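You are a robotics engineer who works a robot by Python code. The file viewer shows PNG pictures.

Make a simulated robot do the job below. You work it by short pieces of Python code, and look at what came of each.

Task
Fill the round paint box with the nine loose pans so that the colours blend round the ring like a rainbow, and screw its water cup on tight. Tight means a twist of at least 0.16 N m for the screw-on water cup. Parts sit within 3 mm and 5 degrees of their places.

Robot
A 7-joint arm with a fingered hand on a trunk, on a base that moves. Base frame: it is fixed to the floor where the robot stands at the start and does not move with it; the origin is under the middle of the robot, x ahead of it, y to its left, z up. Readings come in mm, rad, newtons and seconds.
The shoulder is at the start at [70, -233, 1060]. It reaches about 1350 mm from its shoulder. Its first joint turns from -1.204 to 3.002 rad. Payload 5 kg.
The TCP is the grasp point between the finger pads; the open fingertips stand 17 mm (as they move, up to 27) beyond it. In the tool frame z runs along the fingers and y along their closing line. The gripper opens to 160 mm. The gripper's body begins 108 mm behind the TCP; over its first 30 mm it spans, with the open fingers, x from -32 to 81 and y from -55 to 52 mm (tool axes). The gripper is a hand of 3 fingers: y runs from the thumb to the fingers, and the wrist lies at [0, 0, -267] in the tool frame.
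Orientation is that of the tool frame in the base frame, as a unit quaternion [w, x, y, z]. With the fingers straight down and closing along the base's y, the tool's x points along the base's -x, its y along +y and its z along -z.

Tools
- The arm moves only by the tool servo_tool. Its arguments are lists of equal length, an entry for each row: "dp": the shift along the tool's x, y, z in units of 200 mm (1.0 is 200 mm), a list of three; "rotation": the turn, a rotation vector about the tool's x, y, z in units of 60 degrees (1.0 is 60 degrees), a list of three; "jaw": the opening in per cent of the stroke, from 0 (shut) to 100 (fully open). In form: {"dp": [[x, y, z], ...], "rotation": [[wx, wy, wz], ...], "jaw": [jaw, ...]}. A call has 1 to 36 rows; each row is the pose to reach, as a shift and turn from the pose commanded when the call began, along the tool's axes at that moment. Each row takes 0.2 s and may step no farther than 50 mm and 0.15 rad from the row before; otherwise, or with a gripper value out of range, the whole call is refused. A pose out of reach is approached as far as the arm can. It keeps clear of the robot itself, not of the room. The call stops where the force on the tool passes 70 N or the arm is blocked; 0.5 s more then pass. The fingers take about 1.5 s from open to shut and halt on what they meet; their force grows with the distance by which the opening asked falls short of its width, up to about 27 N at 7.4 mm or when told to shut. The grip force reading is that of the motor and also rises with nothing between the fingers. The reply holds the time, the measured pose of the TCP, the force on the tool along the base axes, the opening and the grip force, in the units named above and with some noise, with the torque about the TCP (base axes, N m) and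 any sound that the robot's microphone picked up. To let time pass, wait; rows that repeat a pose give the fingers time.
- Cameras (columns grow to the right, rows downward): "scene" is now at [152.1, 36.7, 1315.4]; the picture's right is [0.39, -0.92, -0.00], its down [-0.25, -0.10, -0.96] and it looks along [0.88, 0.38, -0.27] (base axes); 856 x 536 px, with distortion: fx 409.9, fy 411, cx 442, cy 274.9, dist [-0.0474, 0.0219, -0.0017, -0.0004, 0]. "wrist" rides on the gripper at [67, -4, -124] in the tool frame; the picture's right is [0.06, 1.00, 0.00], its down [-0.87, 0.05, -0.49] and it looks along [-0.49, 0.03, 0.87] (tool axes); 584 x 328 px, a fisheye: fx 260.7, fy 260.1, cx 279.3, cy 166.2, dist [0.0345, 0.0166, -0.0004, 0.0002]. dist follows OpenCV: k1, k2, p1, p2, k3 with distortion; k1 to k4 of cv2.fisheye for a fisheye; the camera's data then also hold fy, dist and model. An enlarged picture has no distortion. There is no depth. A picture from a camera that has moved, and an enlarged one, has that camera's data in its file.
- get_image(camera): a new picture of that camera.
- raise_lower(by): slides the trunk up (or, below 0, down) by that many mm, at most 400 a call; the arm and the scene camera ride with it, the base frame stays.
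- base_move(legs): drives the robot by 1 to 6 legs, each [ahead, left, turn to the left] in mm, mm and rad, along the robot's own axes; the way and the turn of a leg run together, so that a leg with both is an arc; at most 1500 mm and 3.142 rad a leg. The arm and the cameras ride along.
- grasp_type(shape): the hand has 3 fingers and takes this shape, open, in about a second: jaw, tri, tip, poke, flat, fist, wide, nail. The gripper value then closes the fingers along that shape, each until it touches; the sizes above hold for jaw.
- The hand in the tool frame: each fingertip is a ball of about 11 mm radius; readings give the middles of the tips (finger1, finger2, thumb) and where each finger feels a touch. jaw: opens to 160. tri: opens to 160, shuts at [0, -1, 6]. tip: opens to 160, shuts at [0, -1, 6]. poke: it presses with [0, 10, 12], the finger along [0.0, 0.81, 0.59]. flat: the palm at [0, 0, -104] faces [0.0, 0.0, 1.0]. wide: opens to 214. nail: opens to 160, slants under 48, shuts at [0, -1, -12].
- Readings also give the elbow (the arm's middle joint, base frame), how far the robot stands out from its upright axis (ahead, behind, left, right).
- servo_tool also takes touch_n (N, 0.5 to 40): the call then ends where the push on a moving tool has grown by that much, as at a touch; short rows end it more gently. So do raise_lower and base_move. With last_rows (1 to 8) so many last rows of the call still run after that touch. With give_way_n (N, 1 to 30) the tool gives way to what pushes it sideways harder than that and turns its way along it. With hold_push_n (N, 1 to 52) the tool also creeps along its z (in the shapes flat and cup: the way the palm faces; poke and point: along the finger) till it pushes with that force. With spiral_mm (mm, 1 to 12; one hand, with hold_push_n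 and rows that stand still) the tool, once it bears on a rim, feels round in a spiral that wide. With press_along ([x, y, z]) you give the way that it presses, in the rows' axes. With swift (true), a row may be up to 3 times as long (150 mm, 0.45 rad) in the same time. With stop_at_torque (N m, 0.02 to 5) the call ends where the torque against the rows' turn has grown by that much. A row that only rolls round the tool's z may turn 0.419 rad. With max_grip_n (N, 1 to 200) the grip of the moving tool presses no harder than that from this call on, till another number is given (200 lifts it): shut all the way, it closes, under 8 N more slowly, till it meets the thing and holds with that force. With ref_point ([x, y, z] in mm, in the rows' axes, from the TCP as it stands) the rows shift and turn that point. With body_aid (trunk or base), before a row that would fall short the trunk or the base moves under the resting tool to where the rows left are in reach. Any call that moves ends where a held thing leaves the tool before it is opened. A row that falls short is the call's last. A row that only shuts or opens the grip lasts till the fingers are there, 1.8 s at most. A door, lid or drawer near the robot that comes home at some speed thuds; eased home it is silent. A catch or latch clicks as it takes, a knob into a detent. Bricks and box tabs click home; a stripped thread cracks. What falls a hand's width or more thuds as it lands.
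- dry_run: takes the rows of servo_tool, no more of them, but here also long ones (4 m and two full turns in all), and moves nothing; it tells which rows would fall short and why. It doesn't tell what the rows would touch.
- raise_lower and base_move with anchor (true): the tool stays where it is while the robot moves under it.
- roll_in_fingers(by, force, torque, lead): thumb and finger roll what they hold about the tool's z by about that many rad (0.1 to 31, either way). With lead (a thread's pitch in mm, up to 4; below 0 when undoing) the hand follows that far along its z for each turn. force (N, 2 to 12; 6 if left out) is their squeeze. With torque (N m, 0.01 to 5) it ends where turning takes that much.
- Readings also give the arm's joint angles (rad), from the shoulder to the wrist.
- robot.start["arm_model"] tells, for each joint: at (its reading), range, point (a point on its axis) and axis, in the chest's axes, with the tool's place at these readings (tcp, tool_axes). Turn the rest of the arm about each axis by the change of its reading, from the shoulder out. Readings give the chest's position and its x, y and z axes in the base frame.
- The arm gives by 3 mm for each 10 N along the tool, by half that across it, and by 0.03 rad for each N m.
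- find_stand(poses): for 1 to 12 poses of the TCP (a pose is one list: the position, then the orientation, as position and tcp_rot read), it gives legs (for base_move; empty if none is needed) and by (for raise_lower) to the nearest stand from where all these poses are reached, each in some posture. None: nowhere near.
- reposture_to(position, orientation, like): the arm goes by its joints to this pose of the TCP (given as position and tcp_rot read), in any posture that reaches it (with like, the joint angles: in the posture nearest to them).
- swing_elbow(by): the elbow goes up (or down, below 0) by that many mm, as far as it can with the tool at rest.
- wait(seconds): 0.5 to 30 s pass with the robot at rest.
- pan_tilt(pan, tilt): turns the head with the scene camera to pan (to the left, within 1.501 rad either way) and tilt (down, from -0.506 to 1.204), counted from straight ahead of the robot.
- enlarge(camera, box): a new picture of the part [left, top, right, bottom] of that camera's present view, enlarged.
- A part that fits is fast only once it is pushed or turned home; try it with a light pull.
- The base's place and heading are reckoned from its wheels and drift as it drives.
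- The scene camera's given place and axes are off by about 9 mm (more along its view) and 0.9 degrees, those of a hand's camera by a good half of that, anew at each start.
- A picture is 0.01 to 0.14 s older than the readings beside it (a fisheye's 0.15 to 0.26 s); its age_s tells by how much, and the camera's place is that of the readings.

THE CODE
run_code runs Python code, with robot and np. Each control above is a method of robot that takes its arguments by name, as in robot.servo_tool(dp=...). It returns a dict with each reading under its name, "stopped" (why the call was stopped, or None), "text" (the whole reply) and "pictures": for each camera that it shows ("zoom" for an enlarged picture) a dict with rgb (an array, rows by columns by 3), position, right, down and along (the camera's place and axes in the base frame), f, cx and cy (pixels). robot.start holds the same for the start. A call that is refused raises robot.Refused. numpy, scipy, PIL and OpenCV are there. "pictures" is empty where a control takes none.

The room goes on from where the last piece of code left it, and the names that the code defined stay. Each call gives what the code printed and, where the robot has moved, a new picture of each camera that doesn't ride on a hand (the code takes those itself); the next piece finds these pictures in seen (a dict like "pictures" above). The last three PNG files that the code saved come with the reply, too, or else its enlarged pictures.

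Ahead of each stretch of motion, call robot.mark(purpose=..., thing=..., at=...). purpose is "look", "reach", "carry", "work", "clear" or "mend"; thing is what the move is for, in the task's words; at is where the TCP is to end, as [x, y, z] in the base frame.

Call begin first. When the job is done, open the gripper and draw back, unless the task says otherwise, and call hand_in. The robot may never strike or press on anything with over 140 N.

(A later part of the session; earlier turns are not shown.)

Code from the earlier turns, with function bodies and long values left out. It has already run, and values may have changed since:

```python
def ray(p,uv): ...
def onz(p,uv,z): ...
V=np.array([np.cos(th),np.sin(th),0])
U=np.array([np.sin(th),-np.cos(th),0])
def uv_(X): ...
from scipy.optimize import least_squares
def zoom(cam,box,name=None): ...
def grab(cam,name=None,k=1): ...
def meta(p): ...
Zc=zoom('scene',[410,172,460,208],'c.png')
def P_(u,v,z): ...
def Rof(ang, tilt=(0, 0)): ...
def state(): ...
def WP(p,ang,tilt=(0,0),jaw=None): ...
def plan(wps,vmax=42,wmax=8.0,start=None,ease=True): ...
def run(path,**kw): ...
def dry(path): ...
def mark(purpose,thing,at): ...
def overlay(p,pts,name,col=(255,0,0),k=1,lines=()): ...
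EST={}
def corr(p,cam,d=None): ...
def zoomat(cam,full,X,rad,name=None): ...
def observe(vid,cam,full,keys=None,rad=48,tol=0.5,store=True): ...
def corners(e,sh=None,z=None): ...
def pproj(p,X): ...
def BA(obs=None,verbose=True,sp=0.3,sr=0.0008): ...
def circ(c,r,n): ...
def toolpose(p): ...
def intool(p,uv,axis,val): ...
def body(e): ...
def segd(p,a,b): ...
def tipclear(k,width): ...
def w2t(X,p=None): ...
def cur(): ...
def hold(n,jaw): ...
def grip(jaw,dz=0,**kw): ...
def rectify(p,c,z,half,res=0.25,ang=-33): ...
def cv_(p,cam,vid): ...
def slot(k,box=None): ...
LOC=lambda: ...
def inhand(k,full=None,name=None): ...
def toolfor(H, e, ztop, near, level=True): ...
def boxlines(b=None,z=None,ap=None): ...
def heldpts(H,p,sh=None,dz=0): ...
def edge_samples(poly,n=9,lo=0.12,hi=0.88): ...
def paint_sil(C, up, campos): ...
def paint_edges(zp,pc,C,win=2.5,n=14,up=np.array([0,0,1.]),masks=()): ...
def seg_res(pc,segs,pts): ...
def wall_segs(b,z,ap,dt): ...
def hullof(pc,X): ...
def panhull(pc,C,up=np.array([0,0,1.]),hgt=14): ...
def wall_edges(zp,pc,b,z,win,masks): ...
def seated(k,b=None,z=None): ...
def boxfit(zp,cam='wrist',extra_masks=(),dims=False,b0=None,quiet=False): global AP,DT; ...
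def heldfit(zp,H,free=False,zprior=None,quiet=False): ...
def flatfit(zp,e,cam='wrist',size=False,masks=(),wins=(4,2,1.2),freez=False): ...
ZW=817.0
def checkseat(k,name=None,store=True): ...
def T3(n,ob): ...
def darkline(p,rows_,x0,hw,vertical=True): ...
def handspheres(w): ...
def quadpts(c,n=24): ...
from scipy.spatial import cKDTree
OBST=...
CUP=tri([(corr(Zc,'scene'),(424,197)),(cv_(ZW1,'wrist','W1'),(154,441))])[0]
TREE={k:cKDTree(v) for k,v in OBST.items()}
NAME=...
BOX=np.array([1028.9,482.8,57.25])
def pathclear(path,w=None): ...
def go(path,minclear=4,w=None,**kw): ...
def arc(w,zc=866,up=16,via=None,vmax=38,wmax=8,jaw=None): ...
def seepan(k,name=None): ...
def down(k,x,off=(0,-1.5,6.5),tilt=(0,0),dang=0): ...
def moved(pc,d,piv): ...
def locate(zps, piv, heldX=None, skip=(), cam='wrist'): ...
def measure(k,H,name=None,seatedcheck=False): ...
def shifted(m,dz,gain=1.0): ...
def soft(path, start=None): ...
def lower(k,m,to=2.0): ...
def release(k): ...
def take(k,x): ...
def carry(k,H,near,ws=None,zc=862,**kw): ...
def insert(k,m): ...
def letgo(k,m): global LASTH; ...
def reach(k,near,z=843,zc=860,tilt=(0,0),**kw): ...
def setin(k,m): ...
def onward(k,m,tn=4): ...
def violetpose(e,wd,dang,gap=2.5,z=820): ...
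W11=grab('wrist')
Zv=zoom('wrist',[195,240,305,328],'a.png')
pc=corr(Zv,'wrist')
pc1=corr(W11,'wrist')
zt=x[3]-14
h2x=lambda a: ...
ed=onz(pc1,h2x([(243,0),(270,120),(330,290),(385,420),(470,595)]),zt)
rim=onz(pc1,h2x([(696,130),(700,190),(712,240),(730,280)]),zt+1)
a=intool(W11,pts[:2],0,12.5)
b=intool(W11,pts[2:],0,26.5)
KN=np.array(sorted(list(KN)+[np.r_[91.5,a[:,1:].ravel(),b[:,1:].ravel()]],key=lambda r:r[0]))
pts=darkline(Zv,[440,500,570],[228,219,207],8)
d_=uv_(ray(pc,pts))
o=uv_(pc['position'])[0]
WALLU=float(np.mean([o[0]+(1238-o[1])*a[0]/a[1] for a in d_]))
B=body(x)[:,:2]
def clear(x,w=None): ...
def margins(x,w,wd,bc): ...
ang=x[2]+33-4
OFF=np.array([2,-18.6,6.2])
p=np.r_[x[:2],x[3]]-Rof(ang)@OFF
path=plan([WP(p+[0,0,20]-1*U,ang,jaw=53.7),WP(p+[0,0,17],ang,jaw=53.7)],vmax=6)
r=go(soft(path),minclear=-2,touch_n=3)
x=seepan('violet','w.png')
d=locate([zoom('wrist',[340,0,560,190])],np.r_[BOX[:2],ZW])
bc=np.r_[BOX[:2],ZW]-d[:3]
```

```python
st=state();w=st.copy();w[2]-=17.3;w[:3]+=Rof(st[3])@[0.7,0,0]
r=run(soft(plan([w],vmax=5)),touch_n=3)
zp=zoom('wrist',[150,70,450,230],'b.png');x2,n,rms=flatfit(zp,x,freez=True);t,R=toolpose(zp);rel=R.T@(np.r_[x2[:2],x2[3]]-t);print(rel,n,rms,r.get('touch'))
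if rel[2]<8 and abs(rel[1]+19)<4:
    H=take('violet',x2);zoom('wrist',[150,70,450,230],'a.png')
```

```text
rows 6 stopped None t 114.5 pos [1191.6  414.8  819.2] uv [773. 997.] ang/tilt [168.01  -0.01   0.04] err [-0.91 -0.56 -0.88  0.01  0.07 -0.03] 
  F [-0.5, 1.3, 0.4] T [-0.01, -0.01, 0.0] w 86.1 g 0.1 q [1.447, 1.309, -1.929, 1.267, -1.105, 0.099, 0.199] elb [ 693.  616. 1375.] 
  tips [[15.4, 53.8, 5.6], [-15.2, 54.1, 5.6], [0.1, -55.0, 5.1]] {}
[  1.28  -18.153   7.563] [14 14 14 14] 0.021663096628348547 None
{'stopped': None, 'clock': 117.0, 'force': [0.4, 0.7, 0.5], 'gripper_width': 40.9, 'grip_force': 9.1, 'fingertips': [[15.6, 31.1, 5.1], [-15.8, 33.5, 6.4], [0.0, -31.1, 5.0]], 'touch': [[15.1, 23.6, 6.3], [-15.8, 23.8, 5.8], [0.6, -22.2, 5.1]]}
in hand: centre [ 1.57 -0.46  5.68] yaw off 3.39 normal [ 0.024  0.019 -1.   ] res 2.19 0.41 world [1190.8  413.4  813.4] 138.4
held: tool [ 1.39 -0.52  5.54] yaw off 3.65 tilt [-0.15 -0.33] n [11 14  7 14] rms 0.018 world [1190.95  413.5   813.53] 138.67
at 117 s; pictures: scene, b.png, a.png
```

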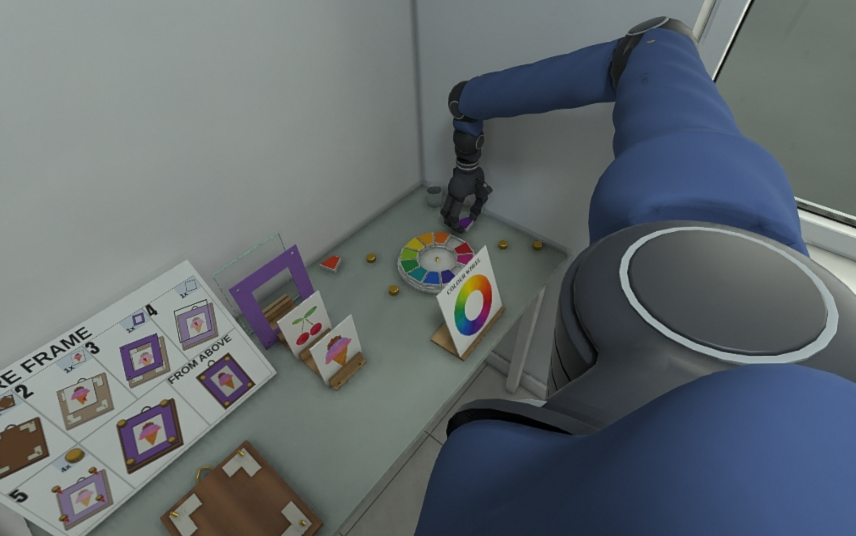

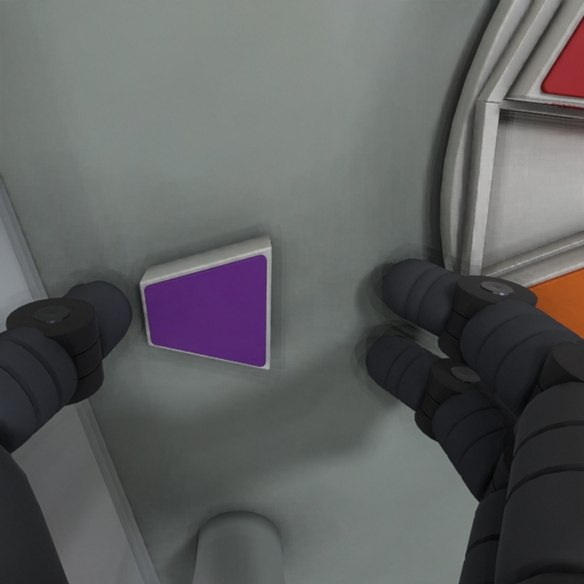

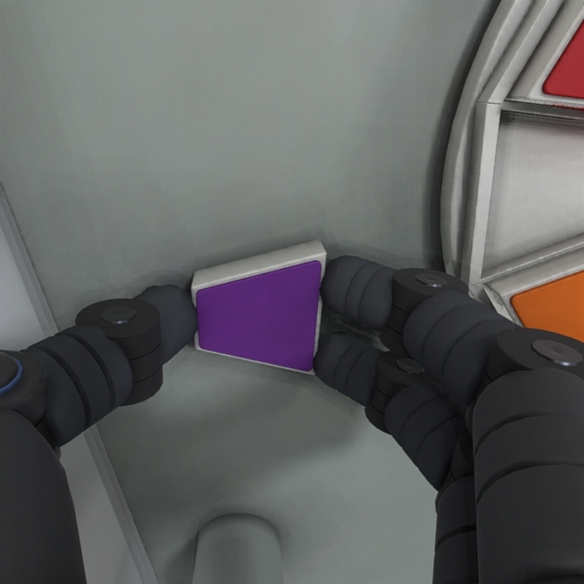

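```python
m=carry('violet',H,270,up=24);m=setin('violet',m)
if m['gap']>-1 and np.linalg.norm(m['dd'])<2.5:m=onward('violet',m)
```

```text
path clearance ((12.0, 'right wall', [0.0, -65.0, -51.0]), 0)
rows 16 stopped None t 120.5 pos [986.2 419.5 847.9] uv [599. 889.] ang/tilt [266.52   0.37   0.18] err [-0.88 -0.87  0.9  -0.07  0.37  0.18] 
  F [0.0, 1.4, -0.2] T [-0.04, 0.0, 0.0] w 40.6 g 9.5 q [1.532, 1.487, -1.967, 1.855, -1.155, -0.124, -1.168] elb [ 718.  520. 1388.] 
  tips [[15.6, 31.1, 5.1], [-15.8, 33.5, 6.4], [0.0, -31.1, 5.0]] {'touch': [[14.7, 21.4, 6.3], [-16.0, 24.8, 5.3], [2.0, -21.2, 4.9]]}
held: tool [ 1.36 -0.63  5.84] yaw off 3.67 tilt [0.56 0.5 ] n [ 9 14  7 14] rms 0.017 world [987.49 419.18 842.24] 237.12
view fix [-0.21 -0.78 -0.09] [ 0.47 -0.18  0.03] walls 71 paint 178 mad 0.67
to go: radial -1.81 tangential 0.37 yaw 0.10 ; bottom over wall tops 11.15 ; lean r/t 0.7 0.8
rows 8 stopped stopped in row 8: the force on the tool changed by as much as was asked; the commanded pose now lies on the row's line, as far along as the tool got t 123.2 pos [986.3 419.4 835.3] uv [599. 889.] ang/tilt [266.93   0.48   0.33] err [-1.1  -1.42  2.33  0.38  0.06  0.17] 
  F [-0.6, 1.3, -1.5] T [0.02, 0.03, -0.03] w 40.6 g 8.8 q [1.511, 1.475, -1.97, 1.836, -1.129, -0.12, -1.182] elb [ 714.  529. 1386.] 
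  tips [[15.6, 31.1, 5.1], [-15.8, 33.5, 6.4], [0.0, -31.1, 5.0]] {'touch': [[15.1, 23.3, 5.0], [-16.0, 23.5, 6.4], [-0.3, -22.0, 5.5]]}
held: tool [ 1.13 -0.44  5.89] yaw off 3.48 tilt [0.66 0.98] n [ 8 14  7 14] rms 0.015 world [987.37 419.07 829.37] 237.41
view fix [1.84 0.74 0.14] [ 0.6  -0.23 -0.02] walls 57 paint 161 mad 0.53
to go: radial 0.41 tangential -0.38 yaw -0.14 ; bottom over wall tops -1.48 ; lean r/t 0.6 1.3
at 123 s; pictures: scene, a.png
```

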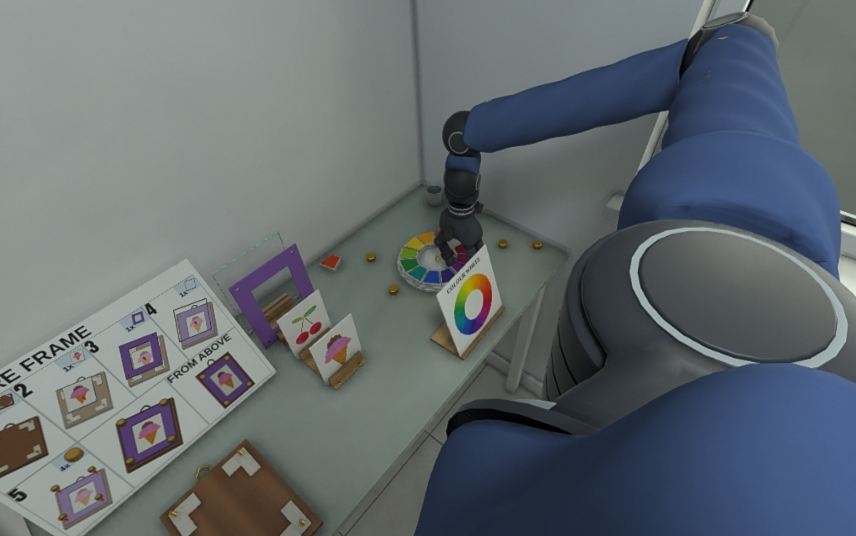

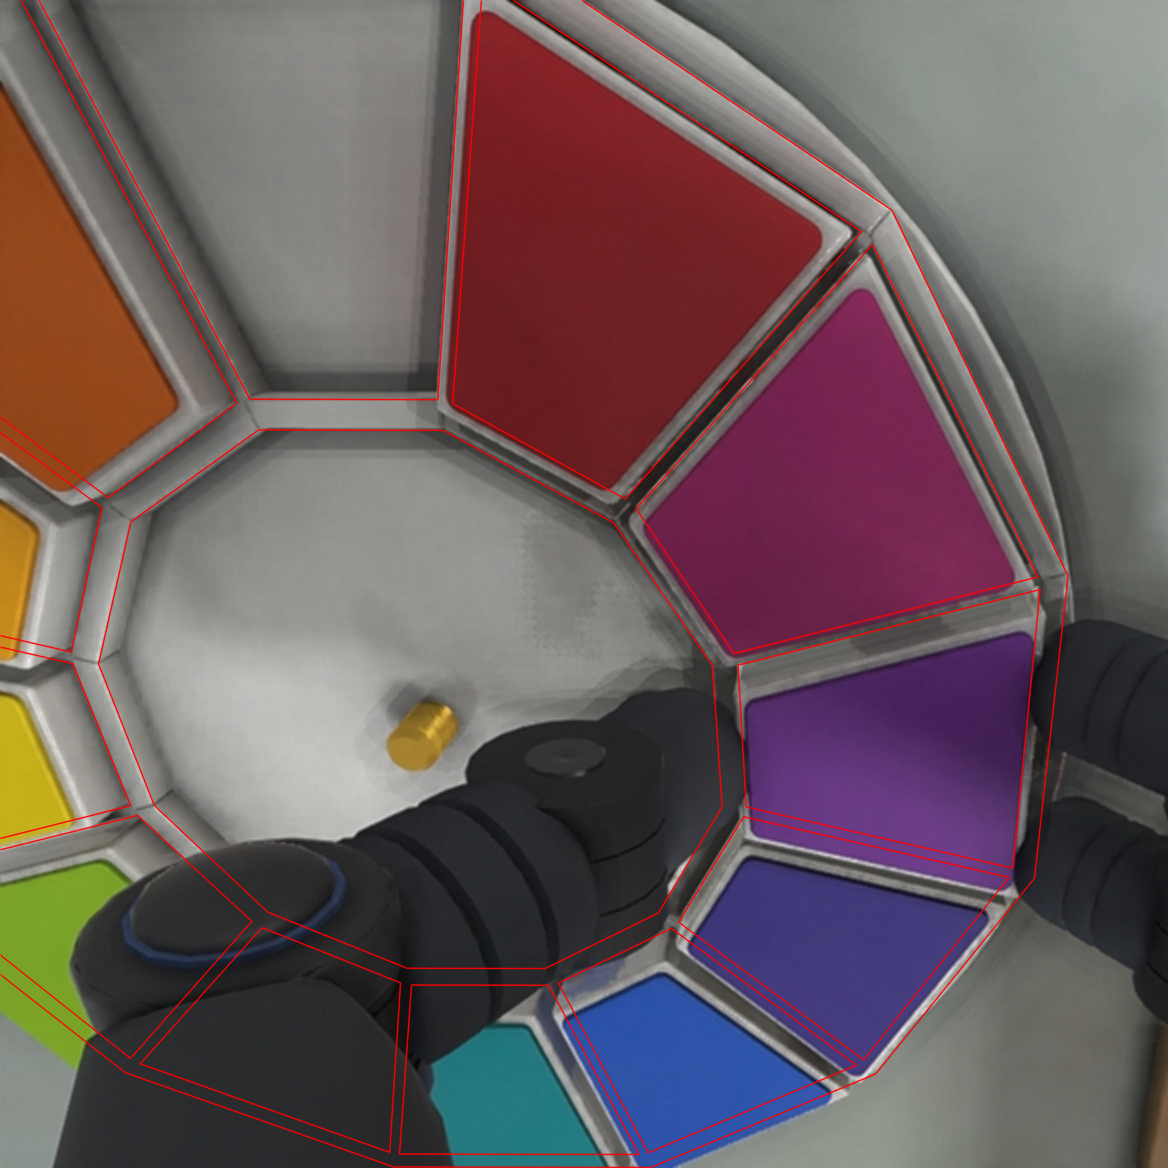

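```python
letgo('violet',m)
e=EST['redor'];ang=e[2]+33;tx=uv_(Rof(ang)[:,0])[0,:2];TL=tuple(3*tx);print(TL)
p=np.r_[e[:2],820]+3*Rof(ang)[:,0];print(clear(WP(p,ang,TL,jaw=36)))
h=WP(np.r_[p[:2],843]+5*Rof(ang)[:,0],ang,TL,jaw=36)
mark('reach',NAME['redor'],p);go(soft(arc(h,jaw=36,zc=860)));x=seepan('redor','w.png')
zoom('scene',[270,120,400,290],'b.png');
```

```text
{'stopped': None, 'clock': 124.2, 'position': [988.5, 419.1, 835.3], 'force': [0.1, -0.5, -1.1], 'torque': [0.0, 0.0, 0.0], 'gripper_width': 51.6, 'grip_force': 0.0, 'fingertips': [[15.3, 37.6, 7.0], [-14.8, 37.1, 5.7], [-0.7, -37.9, 5.2]], 'touch': None}
held: tool [ 0.78 -0.67 10.01] yaw off 3.67 tilt [-0.4  -0.13] n [14 14 14 14] rms 0.018 world [988.42 420.31 826.19] 237.66
view fix [ 0.47 -0.16 -0.19] [ 0.54 -0.15 -0.02] walls 64 paint 169 mad 0.52
to go: radial 0.44 tangential -0.28 yaw -0.39 ; bottom over wall tops -5.00 ; lean r/t 0.3 -0.2
(np.float64(0.6168088096862547), np.float64(-2.9359064856179304))
[(10.1, 'back wall', [-42.0, -18.0, -128.0]), (41.3, 'glass', [-15.0, 63.0, -51.0])]
path clearance ((14.9, 'back wall', [-42.0, -18.0, -128.0]), 12)
rows 13 stopped None t 127.5 pos [997.  756.7 844.2] uv [ 424. 1178.] ang/tilt [191.48   0.29  -3.2 ] err [ 1.09 -0.16  1.19 -0.39 -0.32 -0.26] 
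  F [0.6, 0.2, 0.1] T [-0.01, 0.0, -0.02] w 56.5 g 0.1 q [1.443, 0.946, -1.798, 1.463, -1.183, -0.068, 0.314] elb [ 593.  790. 1351.] 
  tips [[15.1, 38.6, 7.6], [-15.5, 39.6, 5.8], [-0.6, -40.1, 5.3]] {}
redor seen [1001.45  763.36  158.21  815.65] moved by [ 2.6 -1.  -0.7  1.7] [14 14 14 14] 0.021 tool [-6.2 -1.5 28.9]
at 127 s; pictures: scene, w.png, b.png
```

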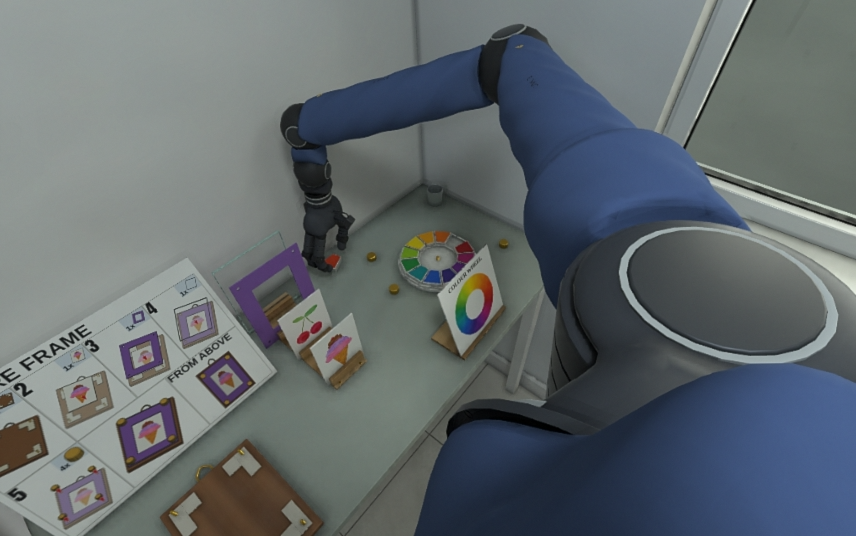

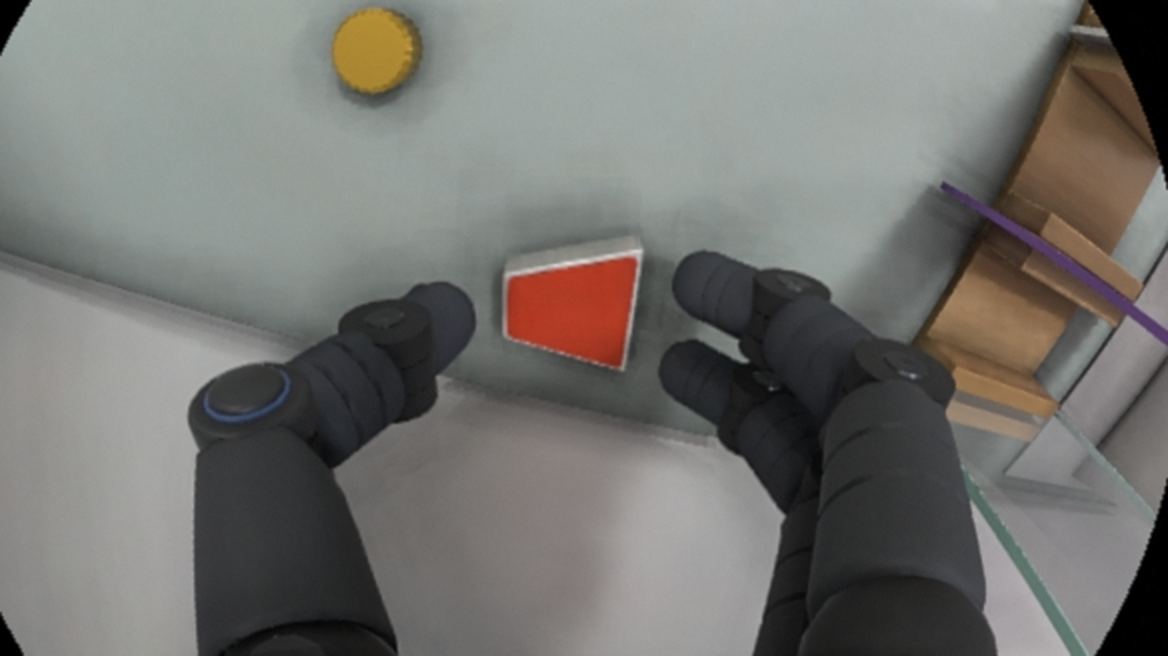

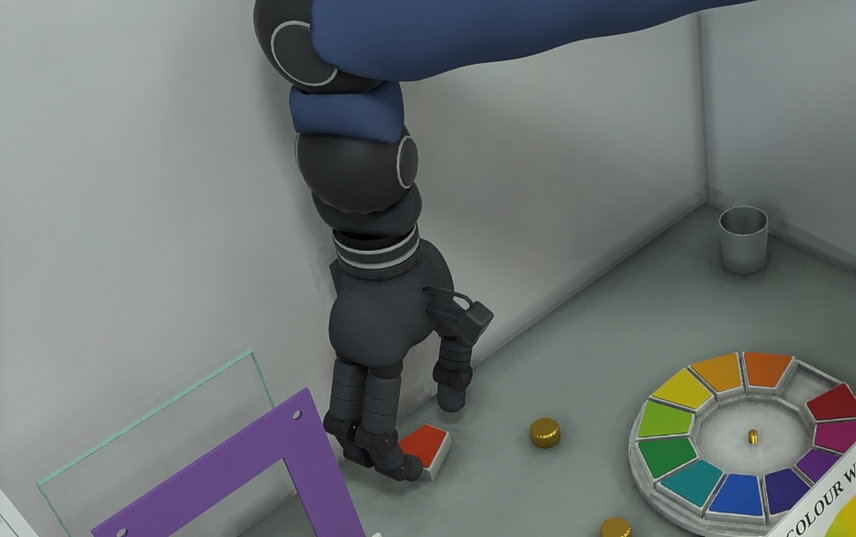

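```python
x2=down('redor',x,off=(-3,-1.2,6.7),tilt=TL);H=take('redor',x2)
w=toolfor(H,slot('redor'),ZW+14+10.5,360,level=True);print(w)
path=soft(arc(w,zc=862,up=18));print(len(path));pathclear(path);t=dry(path)
```

```text
path clearance ((10.1, 'back wall', [-42.0, -18.0, -128.0]), 1)
rows 4 stopped None t 128.8 pos [997.4 760.7 822.3] uv [ 422. 1181.] ang/tilt [191.73   0.42  -3.11] err [-1.66 -0.01  0.13  0.52 -0.2  -0.18] 
  F [0.4, 0.5, 0.0] T [-0.01, 0.02, -0.01] w 56.5 g 0.1 q [1.415, 0.929, -1.799, 1.429, -1.159, -0.07, 0.295] elb [ 587.  797. 1339.] 
  tips [[15.1, 38.6, 7.6], [-15.5, 39.6, 5.8], [-0.6, -40.1, 5.3]] {'touch': [[21.3, 38.9, 18.4], None, None]}
before closing, tool [-3.41 -1.97 10.24]
{'stopped': None, 'clock': 130.2, 'force': [-1.2, -0.5, 0.1], 'gripper_width': 41.4, 'grip_force': 9.1, 'fingertips': [[15.1, 31.3, 6.3], [-14.9, 31.9, 6.0], [-0.5, -31.8, 5.1]], 'touch': [[15.8, 22.7, 7.3], [-15.3, 23.2, 6.5], [0.2, -21.9, 5.2]]}
in hand: centre [-3.15 -1.08  6.77] yaw off -0.54 normal [-0.012  0.046 -0.999] res 1.34 1.22 world [1000.6  765.5  813.7] 158.1
held: tool [-3.33 -1.23  6.45] yaw off 0.38 tilt [ 0.49 -0.49] n [ 8 14  6 14] rms 0.014 world [1000.81  765.59  814.  ] 159.1
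[1094.656  444.743  847.833  359.876   -0.579    2.201      nan]
25
path clearance ((8.4, 'back wall', [-42.0, -18.0, -128.0]), 0)
every row is in reach
fingertips at the last pose, as now bent (base frame): [[1128.0, 438.0, 843.0], [1112.0, 413.0, 844.0], [1068.0, 460.0, 843.0]]
at 130 s; pictures: scene, 566_zoom.png, 568_zoom.png, 569_zoom.png
```

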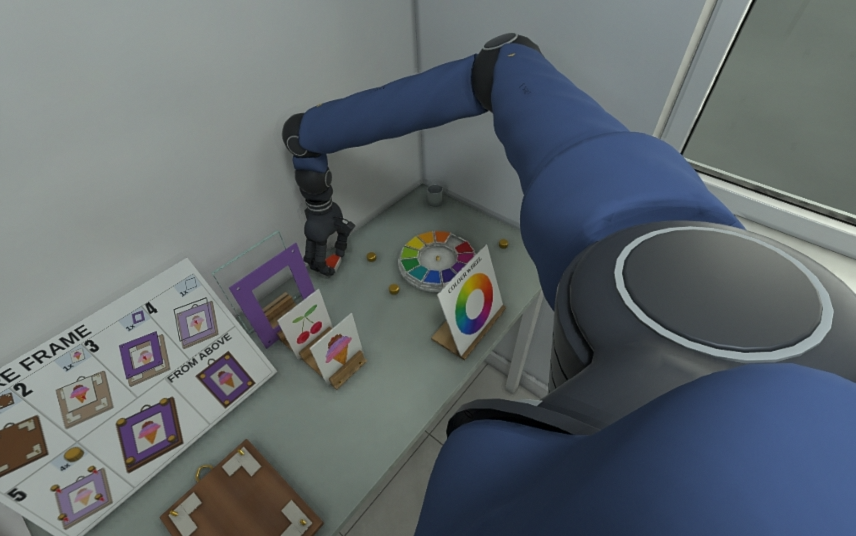

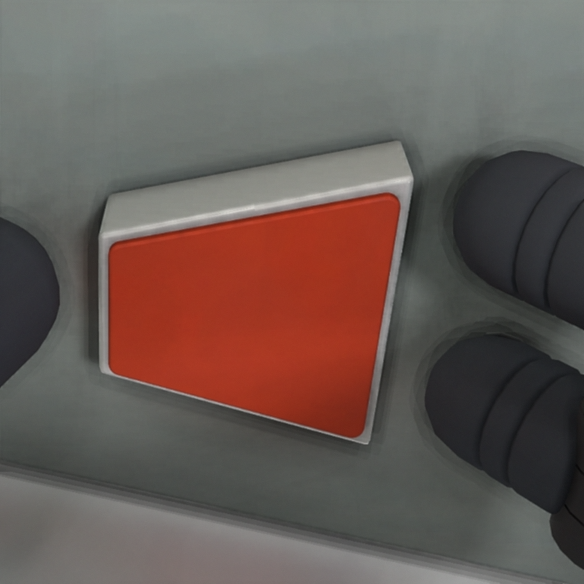

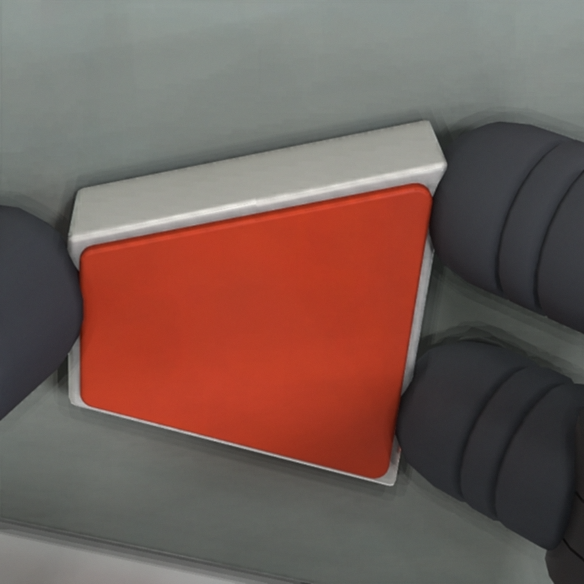

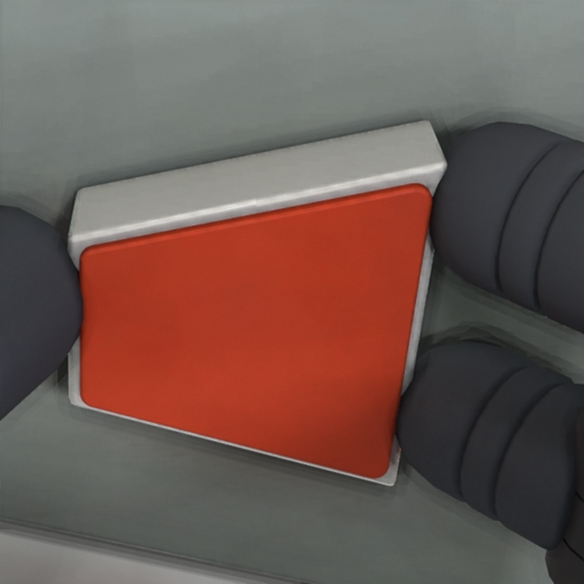

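```python
mark('carry',NAME['redor'],w-np.r_[0,0,13,0,0,0,0]);go(path);robot.wait(seconds=0.5);m=measure('redor',H);m=setin('redor',m)
if m['gap']>-1 and np.linalg.norm(m['dd'])<2.5:m=onward('redor',m)
```

```text
path clearance ((8.4, 'back wall', [-42.0, -18.0, -128.0]), 0)
rows 25 stopped None t 135.7 pos [1093.1  441.8  850. ] uv [676. 966.] ang/tilt [359.47  -0.79   2.1 ] err [-1.54 -2.92  2.18 -0.41 -0.21 -0.1 ] 
  F [0.6, 0.5, -0.6] T [0.01, -0.01, 0.03] w 41.3 g 9.3 q [1.712, 1.346, -2.175, 1.571, -1.14, 0.019, -2.909] elb [ 699.  598. 1405.] 
  tips [[15.1, 31.3, 6.3], [-14.9, 31.9, 6.0], [-0.5, -31.8, 5.1]] {'touch': [[15.2, 21.7, 5.2], [-14.7, 22.4, 5.9], [0.1, -23.4, 5.5]]}
held: tool [-3.4  -1.38  6.35] yaw off 0.33 tilt [ 0.07 -0.54] n [10 14  6 14] rms 0.015 world [1090.52  439.99  843.38] 326.79
view fix [ 0.42  1.54 -0.34] [ 0.05  0.41 -0.11] walls 68 paint 200 mad 0.4
to go: radial 0.19 tangential 1.10 yaw 0.58 ; bottom over wall tops 12.04 ; lean r/t -0.0 -0.2
rows 8 stopped stopped in row 8: the force on the tool changed by as much as was asked; the commanded pose now lies on the row's line, as far along as the tool got t 138.2 pos [1095.6  443.7  837.8] uv [677. 969.] ang/tilt [360.19  -0.73   2.34] err [1.24 0.51 4.22 0.16 0.07 0.22] 
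  F [-2.0, -0.5, 0.1] T [-0.06, 0.03, -0.03] w 41.3 g 9.5 q [1.686, 1.33, -2.178, 1.55, -1.114, 0.026, -2.927] elb [ 702.  605. 1401.] 
  tips [[15.4, 29.4, 6.1], [-14.9, 31.9, 6.0], [-0.5, -31.8, 5.1]] {'touch': [[15.7, 21.9, 6.1], [-15.2, 22.4, 5.8], [-0.6, -22.9, 6.1]]}
held: tool [-3.48 -1.88  6.16] yaw off 0.36 tilt [-1.03 -0.48] n [10 14  6 14] rms 0.016 world [1092.04  441.51  831.77] 327.57
view fix [ 0.69  1.46 -0.71] [ 0.17  0.32 -0.03] walls 63 paint 176 mad 0.45
to go: radial -0.68 tangential -0.87 yaw -0.30 ; bottom over wall tops 0.06 ; lean r/t -0.6 0.6
rows 4 stopped None t 139.2 pos [1093.3  443.1  833.3] uv [676. 967.] ang/tilt [360.24  -0.75   2.16] err [-1.27 -0.17 -0.26  0.35 -0.03 -0.17] 
  F [0.4, 1.5, 2.0] T [0.0, -0.06, -0.01] w 41.3 g 8.8 q [1.681, 1.333, -2.176, 1.553, -1.108, 0.023, -2.925] elb [ 703.  605. 1403.] 
  tips [[14.1, 31.3, 5.5], [-14.9, 31.9, 6.0], [-0.5, -31.8, 5.1]] {'touch': [[15.0, 22.9, 8.7], [-14.4, 22.3, 6.3], [0.4, -22.7, 5.7]]}
held: tool [-3.42 -1.79  6.27] yaw off 0.25 tilt [-0.43 -0.7 ] n [10 14  6 14] rms 0.017 world [1089.86  440.97  827.13] 327.51
view fix [1.95 1.31 1.58] [ 0.06  0.49 -0.07] walls 63 paint 172 mad 0.47
to go: radial -0.22 tangential 0.10 yaw -0.19 ; bottom over wall tops -2.29 ; lean r/t -0.4 0.2
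at 139 s; pictures: scene, a.png
```

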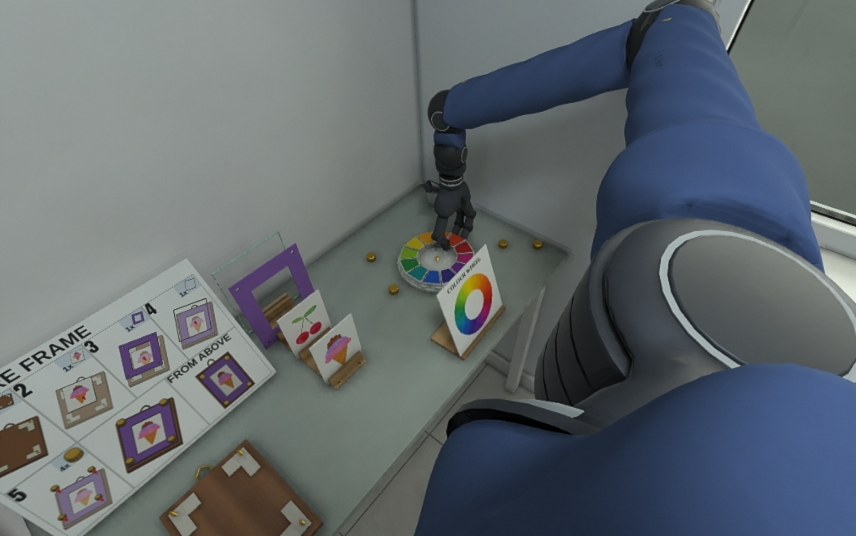

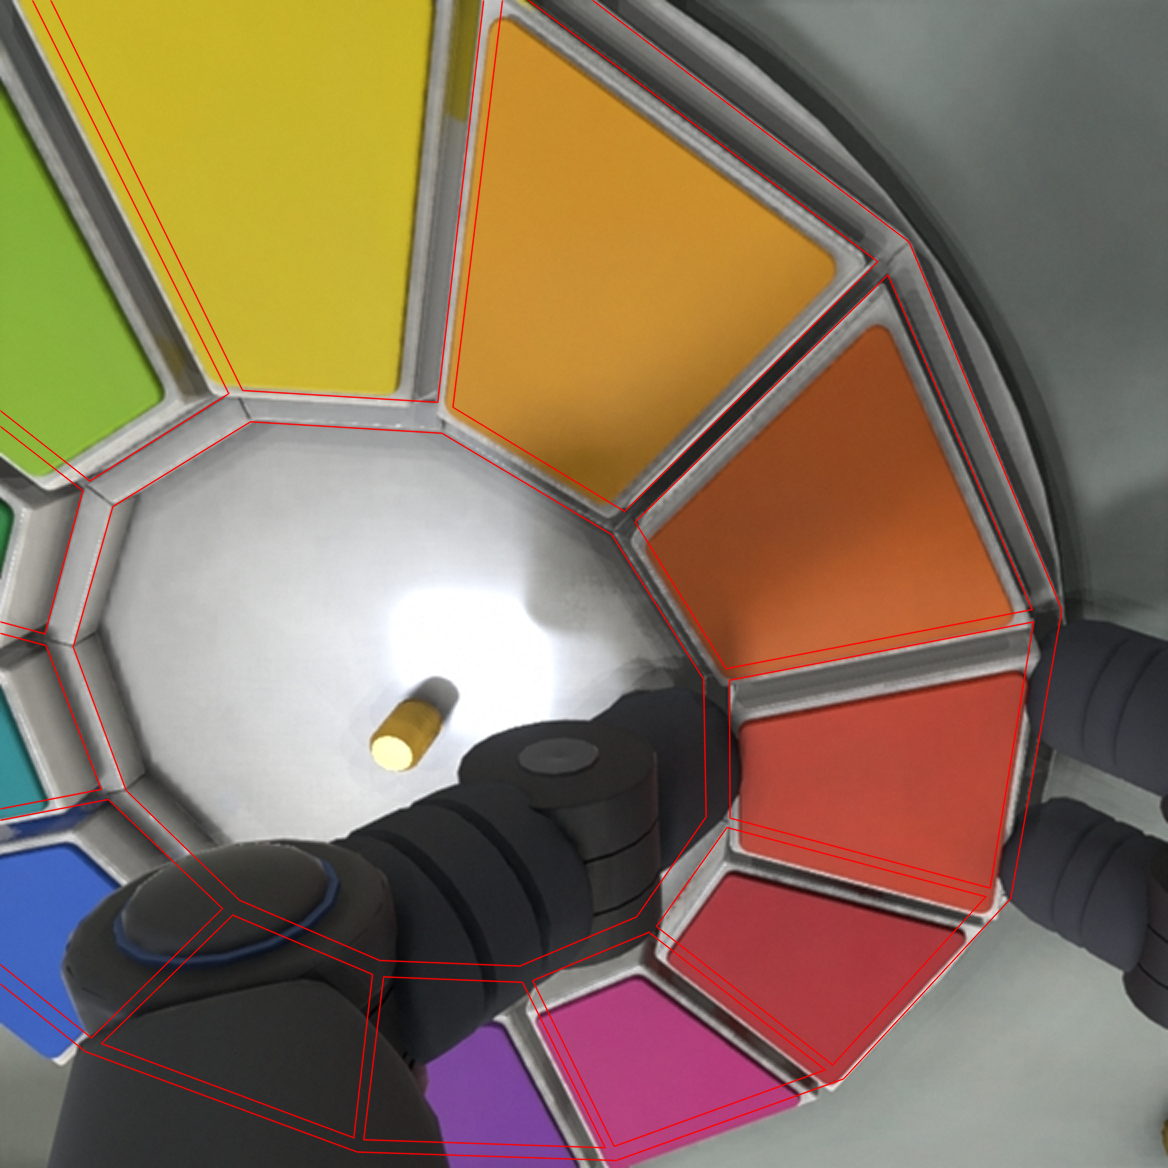

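```python
letgo('redor',m)
Zs=zoom('wrist',[145,125,205,185],'a.png');Zc2=zoom('scene',[412,176,458,212],'b.png');print(meta(Zs))
from scipy.ndimage import map_coordinates
def circ3(c,r,ax=np.array([0,0,1.]),n=60):
    a=np.cross(ax,[0,1,0.]);a/=np.linalg.norm(a);b=np.cross(ax,a);t=np.arange(n)*2*np.pi/n
    return c+r*(np.cos(t)[:,None]*a+np.sin(t)[:,None]*b)
def fitcirc(obs,x0):
    def f(x):
        out=[]
        for pc,pts in obs:
            X=onz(pc,pts,x[2]);out.append(np.linalg.norm(X[:,:2]-x[:2],axis=1)-x[3])
        return np.concatenate(out)
    so=least_squares(f,x0);return so.x,np.std(so.fun)
pv=moved(corr(Zv,'wrist'),np.array([-1.51,2.84,-0.47,*np.radians([-0.22,-0.37,0.02])]),np.r_[BOX[:2],ZW])
ob=[(pv,[(234,371),(365,295),(498,378),(360,449),(270,321),(455,320),(470,420),(265,417)]),(corr(Zc,'scene'),[(307,197),(424,127),(542,197),(424,268),(345,146),(505,146),(345,249),(505,249)])]
xc,sd=fitcirc(ob,np.r_[CUP,21]);print(xc,sd,uv_(xc[:3]))
print('base',onz(pv,[(385,79)],800),uv_(onz(pv,[(385,79)],800)),uv_(onz(corr(Zc,'scene'),[(428,457)],800)))
overlay(pv,[],'c.png',k=2,lines=[circ3(xc[:3],xc[3]),circ3(np.r_[xc[:2],800],xc[3])])
```

```text
{'stopped': None, 'clock': 140.3, 'position': [1094.0, 443.8, 832.3], 'force': [-0.4, 0.0, -0.4], 'torque': [-0.01, -0.02, -0.03], 'gripper_width': 51.3, 'grip_force': 0.1, 'fingertips': [[15.2, 36.2, 5.5], [-15.0, 35.8, 6.1], [0.3, -38.4, 5.8]], 'touch': None}
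held: tool [-2.61 -1.68  6.55] yaw off 0.11 tilt [ 0.11 -0.58] n [14 14 14 14] rms 0.012 world [1091.55  440.36  827.21] 327.34
view fix [ 0.22  1.36 -0.87] [ 0.05  0.62 -0.  ] walls 65 paint 173 mad 0.56
to go: radial -0.37 tangential 0.52 yaw -0.08 ; bottom over wall tops -4.66 ; lean r/t 0.1 -0.1
{'position': array([1127.7,  505.5,  954.1]), 'right': array([ 0.874, -0.486,  0.011]), 'down': array([-0.42 , -0.742,  0.523]), 'along': array([-0.246, -0.461, -0.852]), 'f': 2148.4, 'cx': 1211.2, 'cy': 393.9, 'age_s': 0.198}
[1288.06   516.949  848.335   23.737] 0.7732104844689243 [[ 798.708 1135.078  848.335]]
base [[1271.886  501.115  800.   ]] [[ 793.767 1112.99   800.   ]] [[ 780.271 1120.397  800.   ]]
at 140 s; pictures: scene, a.png, b.png, c.png
```

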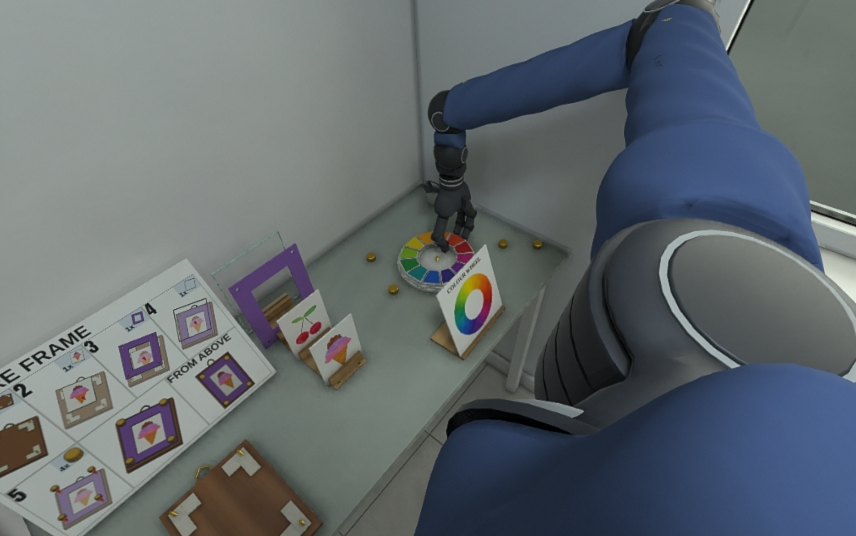

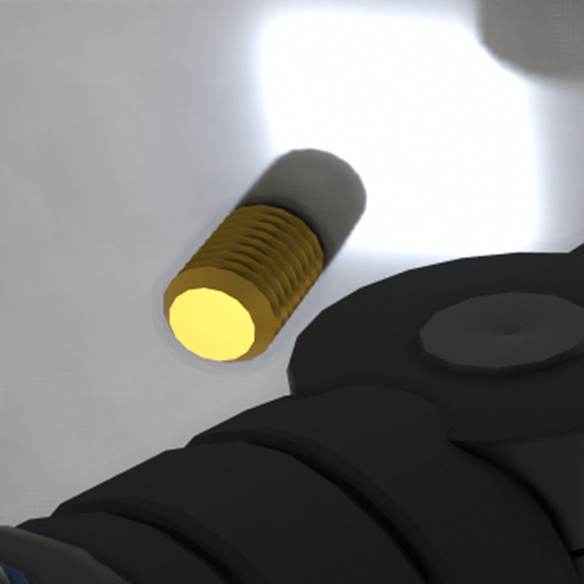

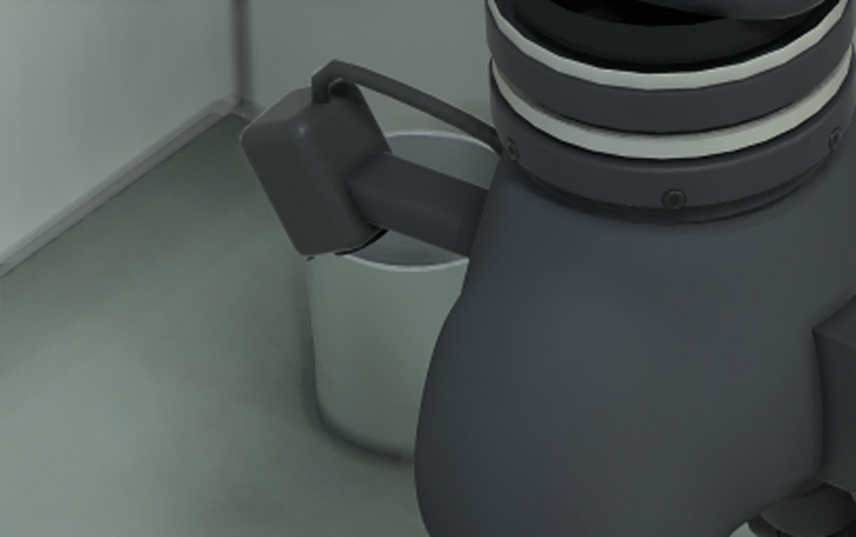

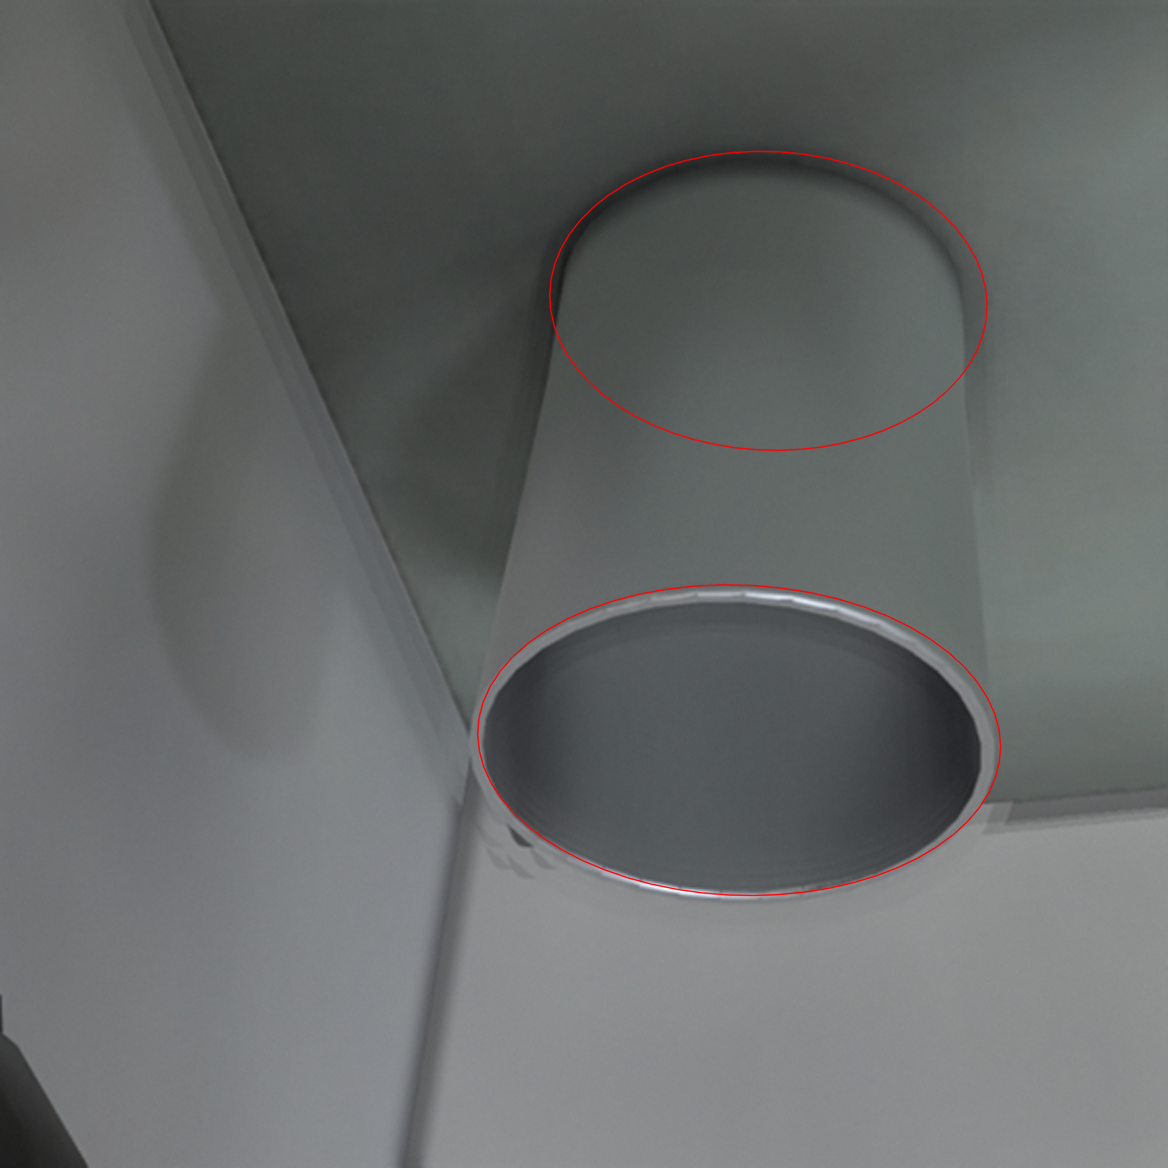

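```python
CUP=xc[:3].copy();cu=uv_(CUP)[0]
OBST['cup']=np.array([[cu[0]+24*np.cos(a),cu[1]+24*np.sin(a),z_] for a in np.arange(0,6.28,0.2) for z_ in np.linspace(800,cu[2],12)]);TREE['cup']=cKDTree(OBST['cup'])
for a in(95,105,115,122):print(a,[c for c in clear(WP([CUP[0],CUP[1],880],a,jaw=39))])
st=state();a=st.copy();a[2]+=18
h=WP(P_(cu[0]-5,cu[1]-3,877),112,jaw=40)
path=soft(plan([a,WP(P_(684,980,866),320,jaw=36),WP(P_(722,1040,878),215,jaw=40),WP(P_(772,1105,884),130,jaw=40),h],vmax=38,wmax=8.4));print(len(path));pathclear(path);t=dry(path)
```

```text
95 [(11.9, 'right wall', [-42.0, -18.0, -128.0]), (20.7, 'cup', [15.0, 41.0, 7.0])]
105 [(10.1, 'right wall', [-42.0, -18.0, -128.0]), (20.7, 'cup', [15.0, 41.0, 7.0])]
115 [(9.6, 'right wall', [-42.0, -18.0, -128.0]), (20.7, 'cup', [15.0, 41.0, 7.0])]
122 [(10.1, 'right wall', [-42.0, -18.0, -128.0]), (20.7, 'cup', [-15.0, 41.0, 7.0])]
33
path clearance ((14.6, 'right wall', [-42.0, -18.0, -128.0]), 32)
every row is in reach
fingertips at the last pose, as now bent (base frame): [[1274.0, 556.0, 870.0], [1304.0, 550.0, 870.0], [1275.0, 480.0, 871.0]]
at 140 s; pictures: scene
```

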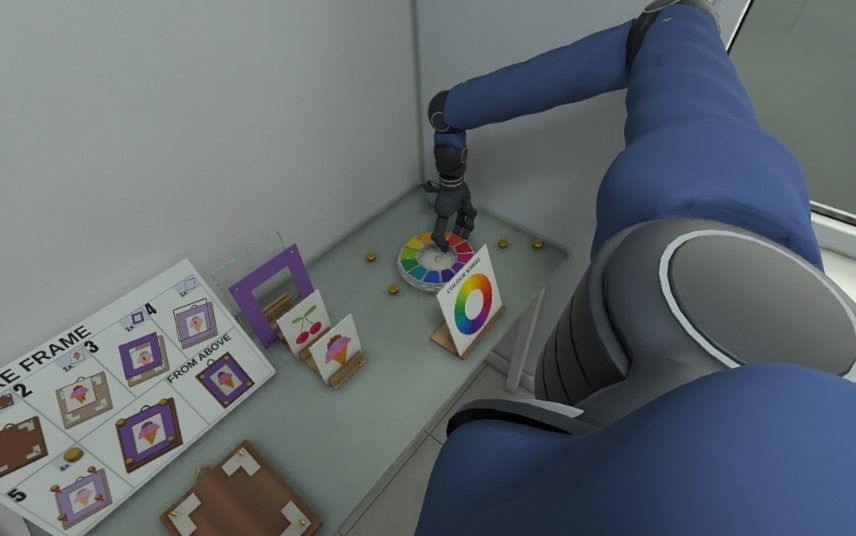

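```python
mark('reach','water cup',[CUP[0],CUP[1],841]);go(path);robot.wait(seconds=0.5)
W12=grab('wrist','w.png',2);Zcu=zoom('wrist',[215,70,365,220]);pc=corr(Zcu,'wrist')
overlay(pc,[],'a.png',k=2,lines=[circ3(CUP,24),circ3(np.r_[CUP[:2],800],22)])
Zall=zoom('scene',[392,222,480,295],'b.png')
```

```text
path clearance ((14.6, 'right wall', [-42.0, -18.0, -128.0]), 32)
rows 33 stopped None t 147.9 pos [1282.5  517.2  878.7] uv [ 794. 1132.] ang/tilt [111.66  -0.36   0.  ] err [ 0.25  0.07  1.68 -0.34 -0.36  0.  ] 
  F [0.1, -0.4, -0.2] T [-0.02, 0.03, 0.01] w 63.2 g 0.0 q [1.466, 1.065, -1.803, 0.84, -1.288, 0.168, 1.0] elb [ 633.  742. 1354.] 
  tips [[14.8, 42.3, 5.9], [-14.9, 41.8, 6.1], [-0.5, -42.8, 4.6]] {}
at 148 s; pictures: scene, w.png, a.png, b.png
```

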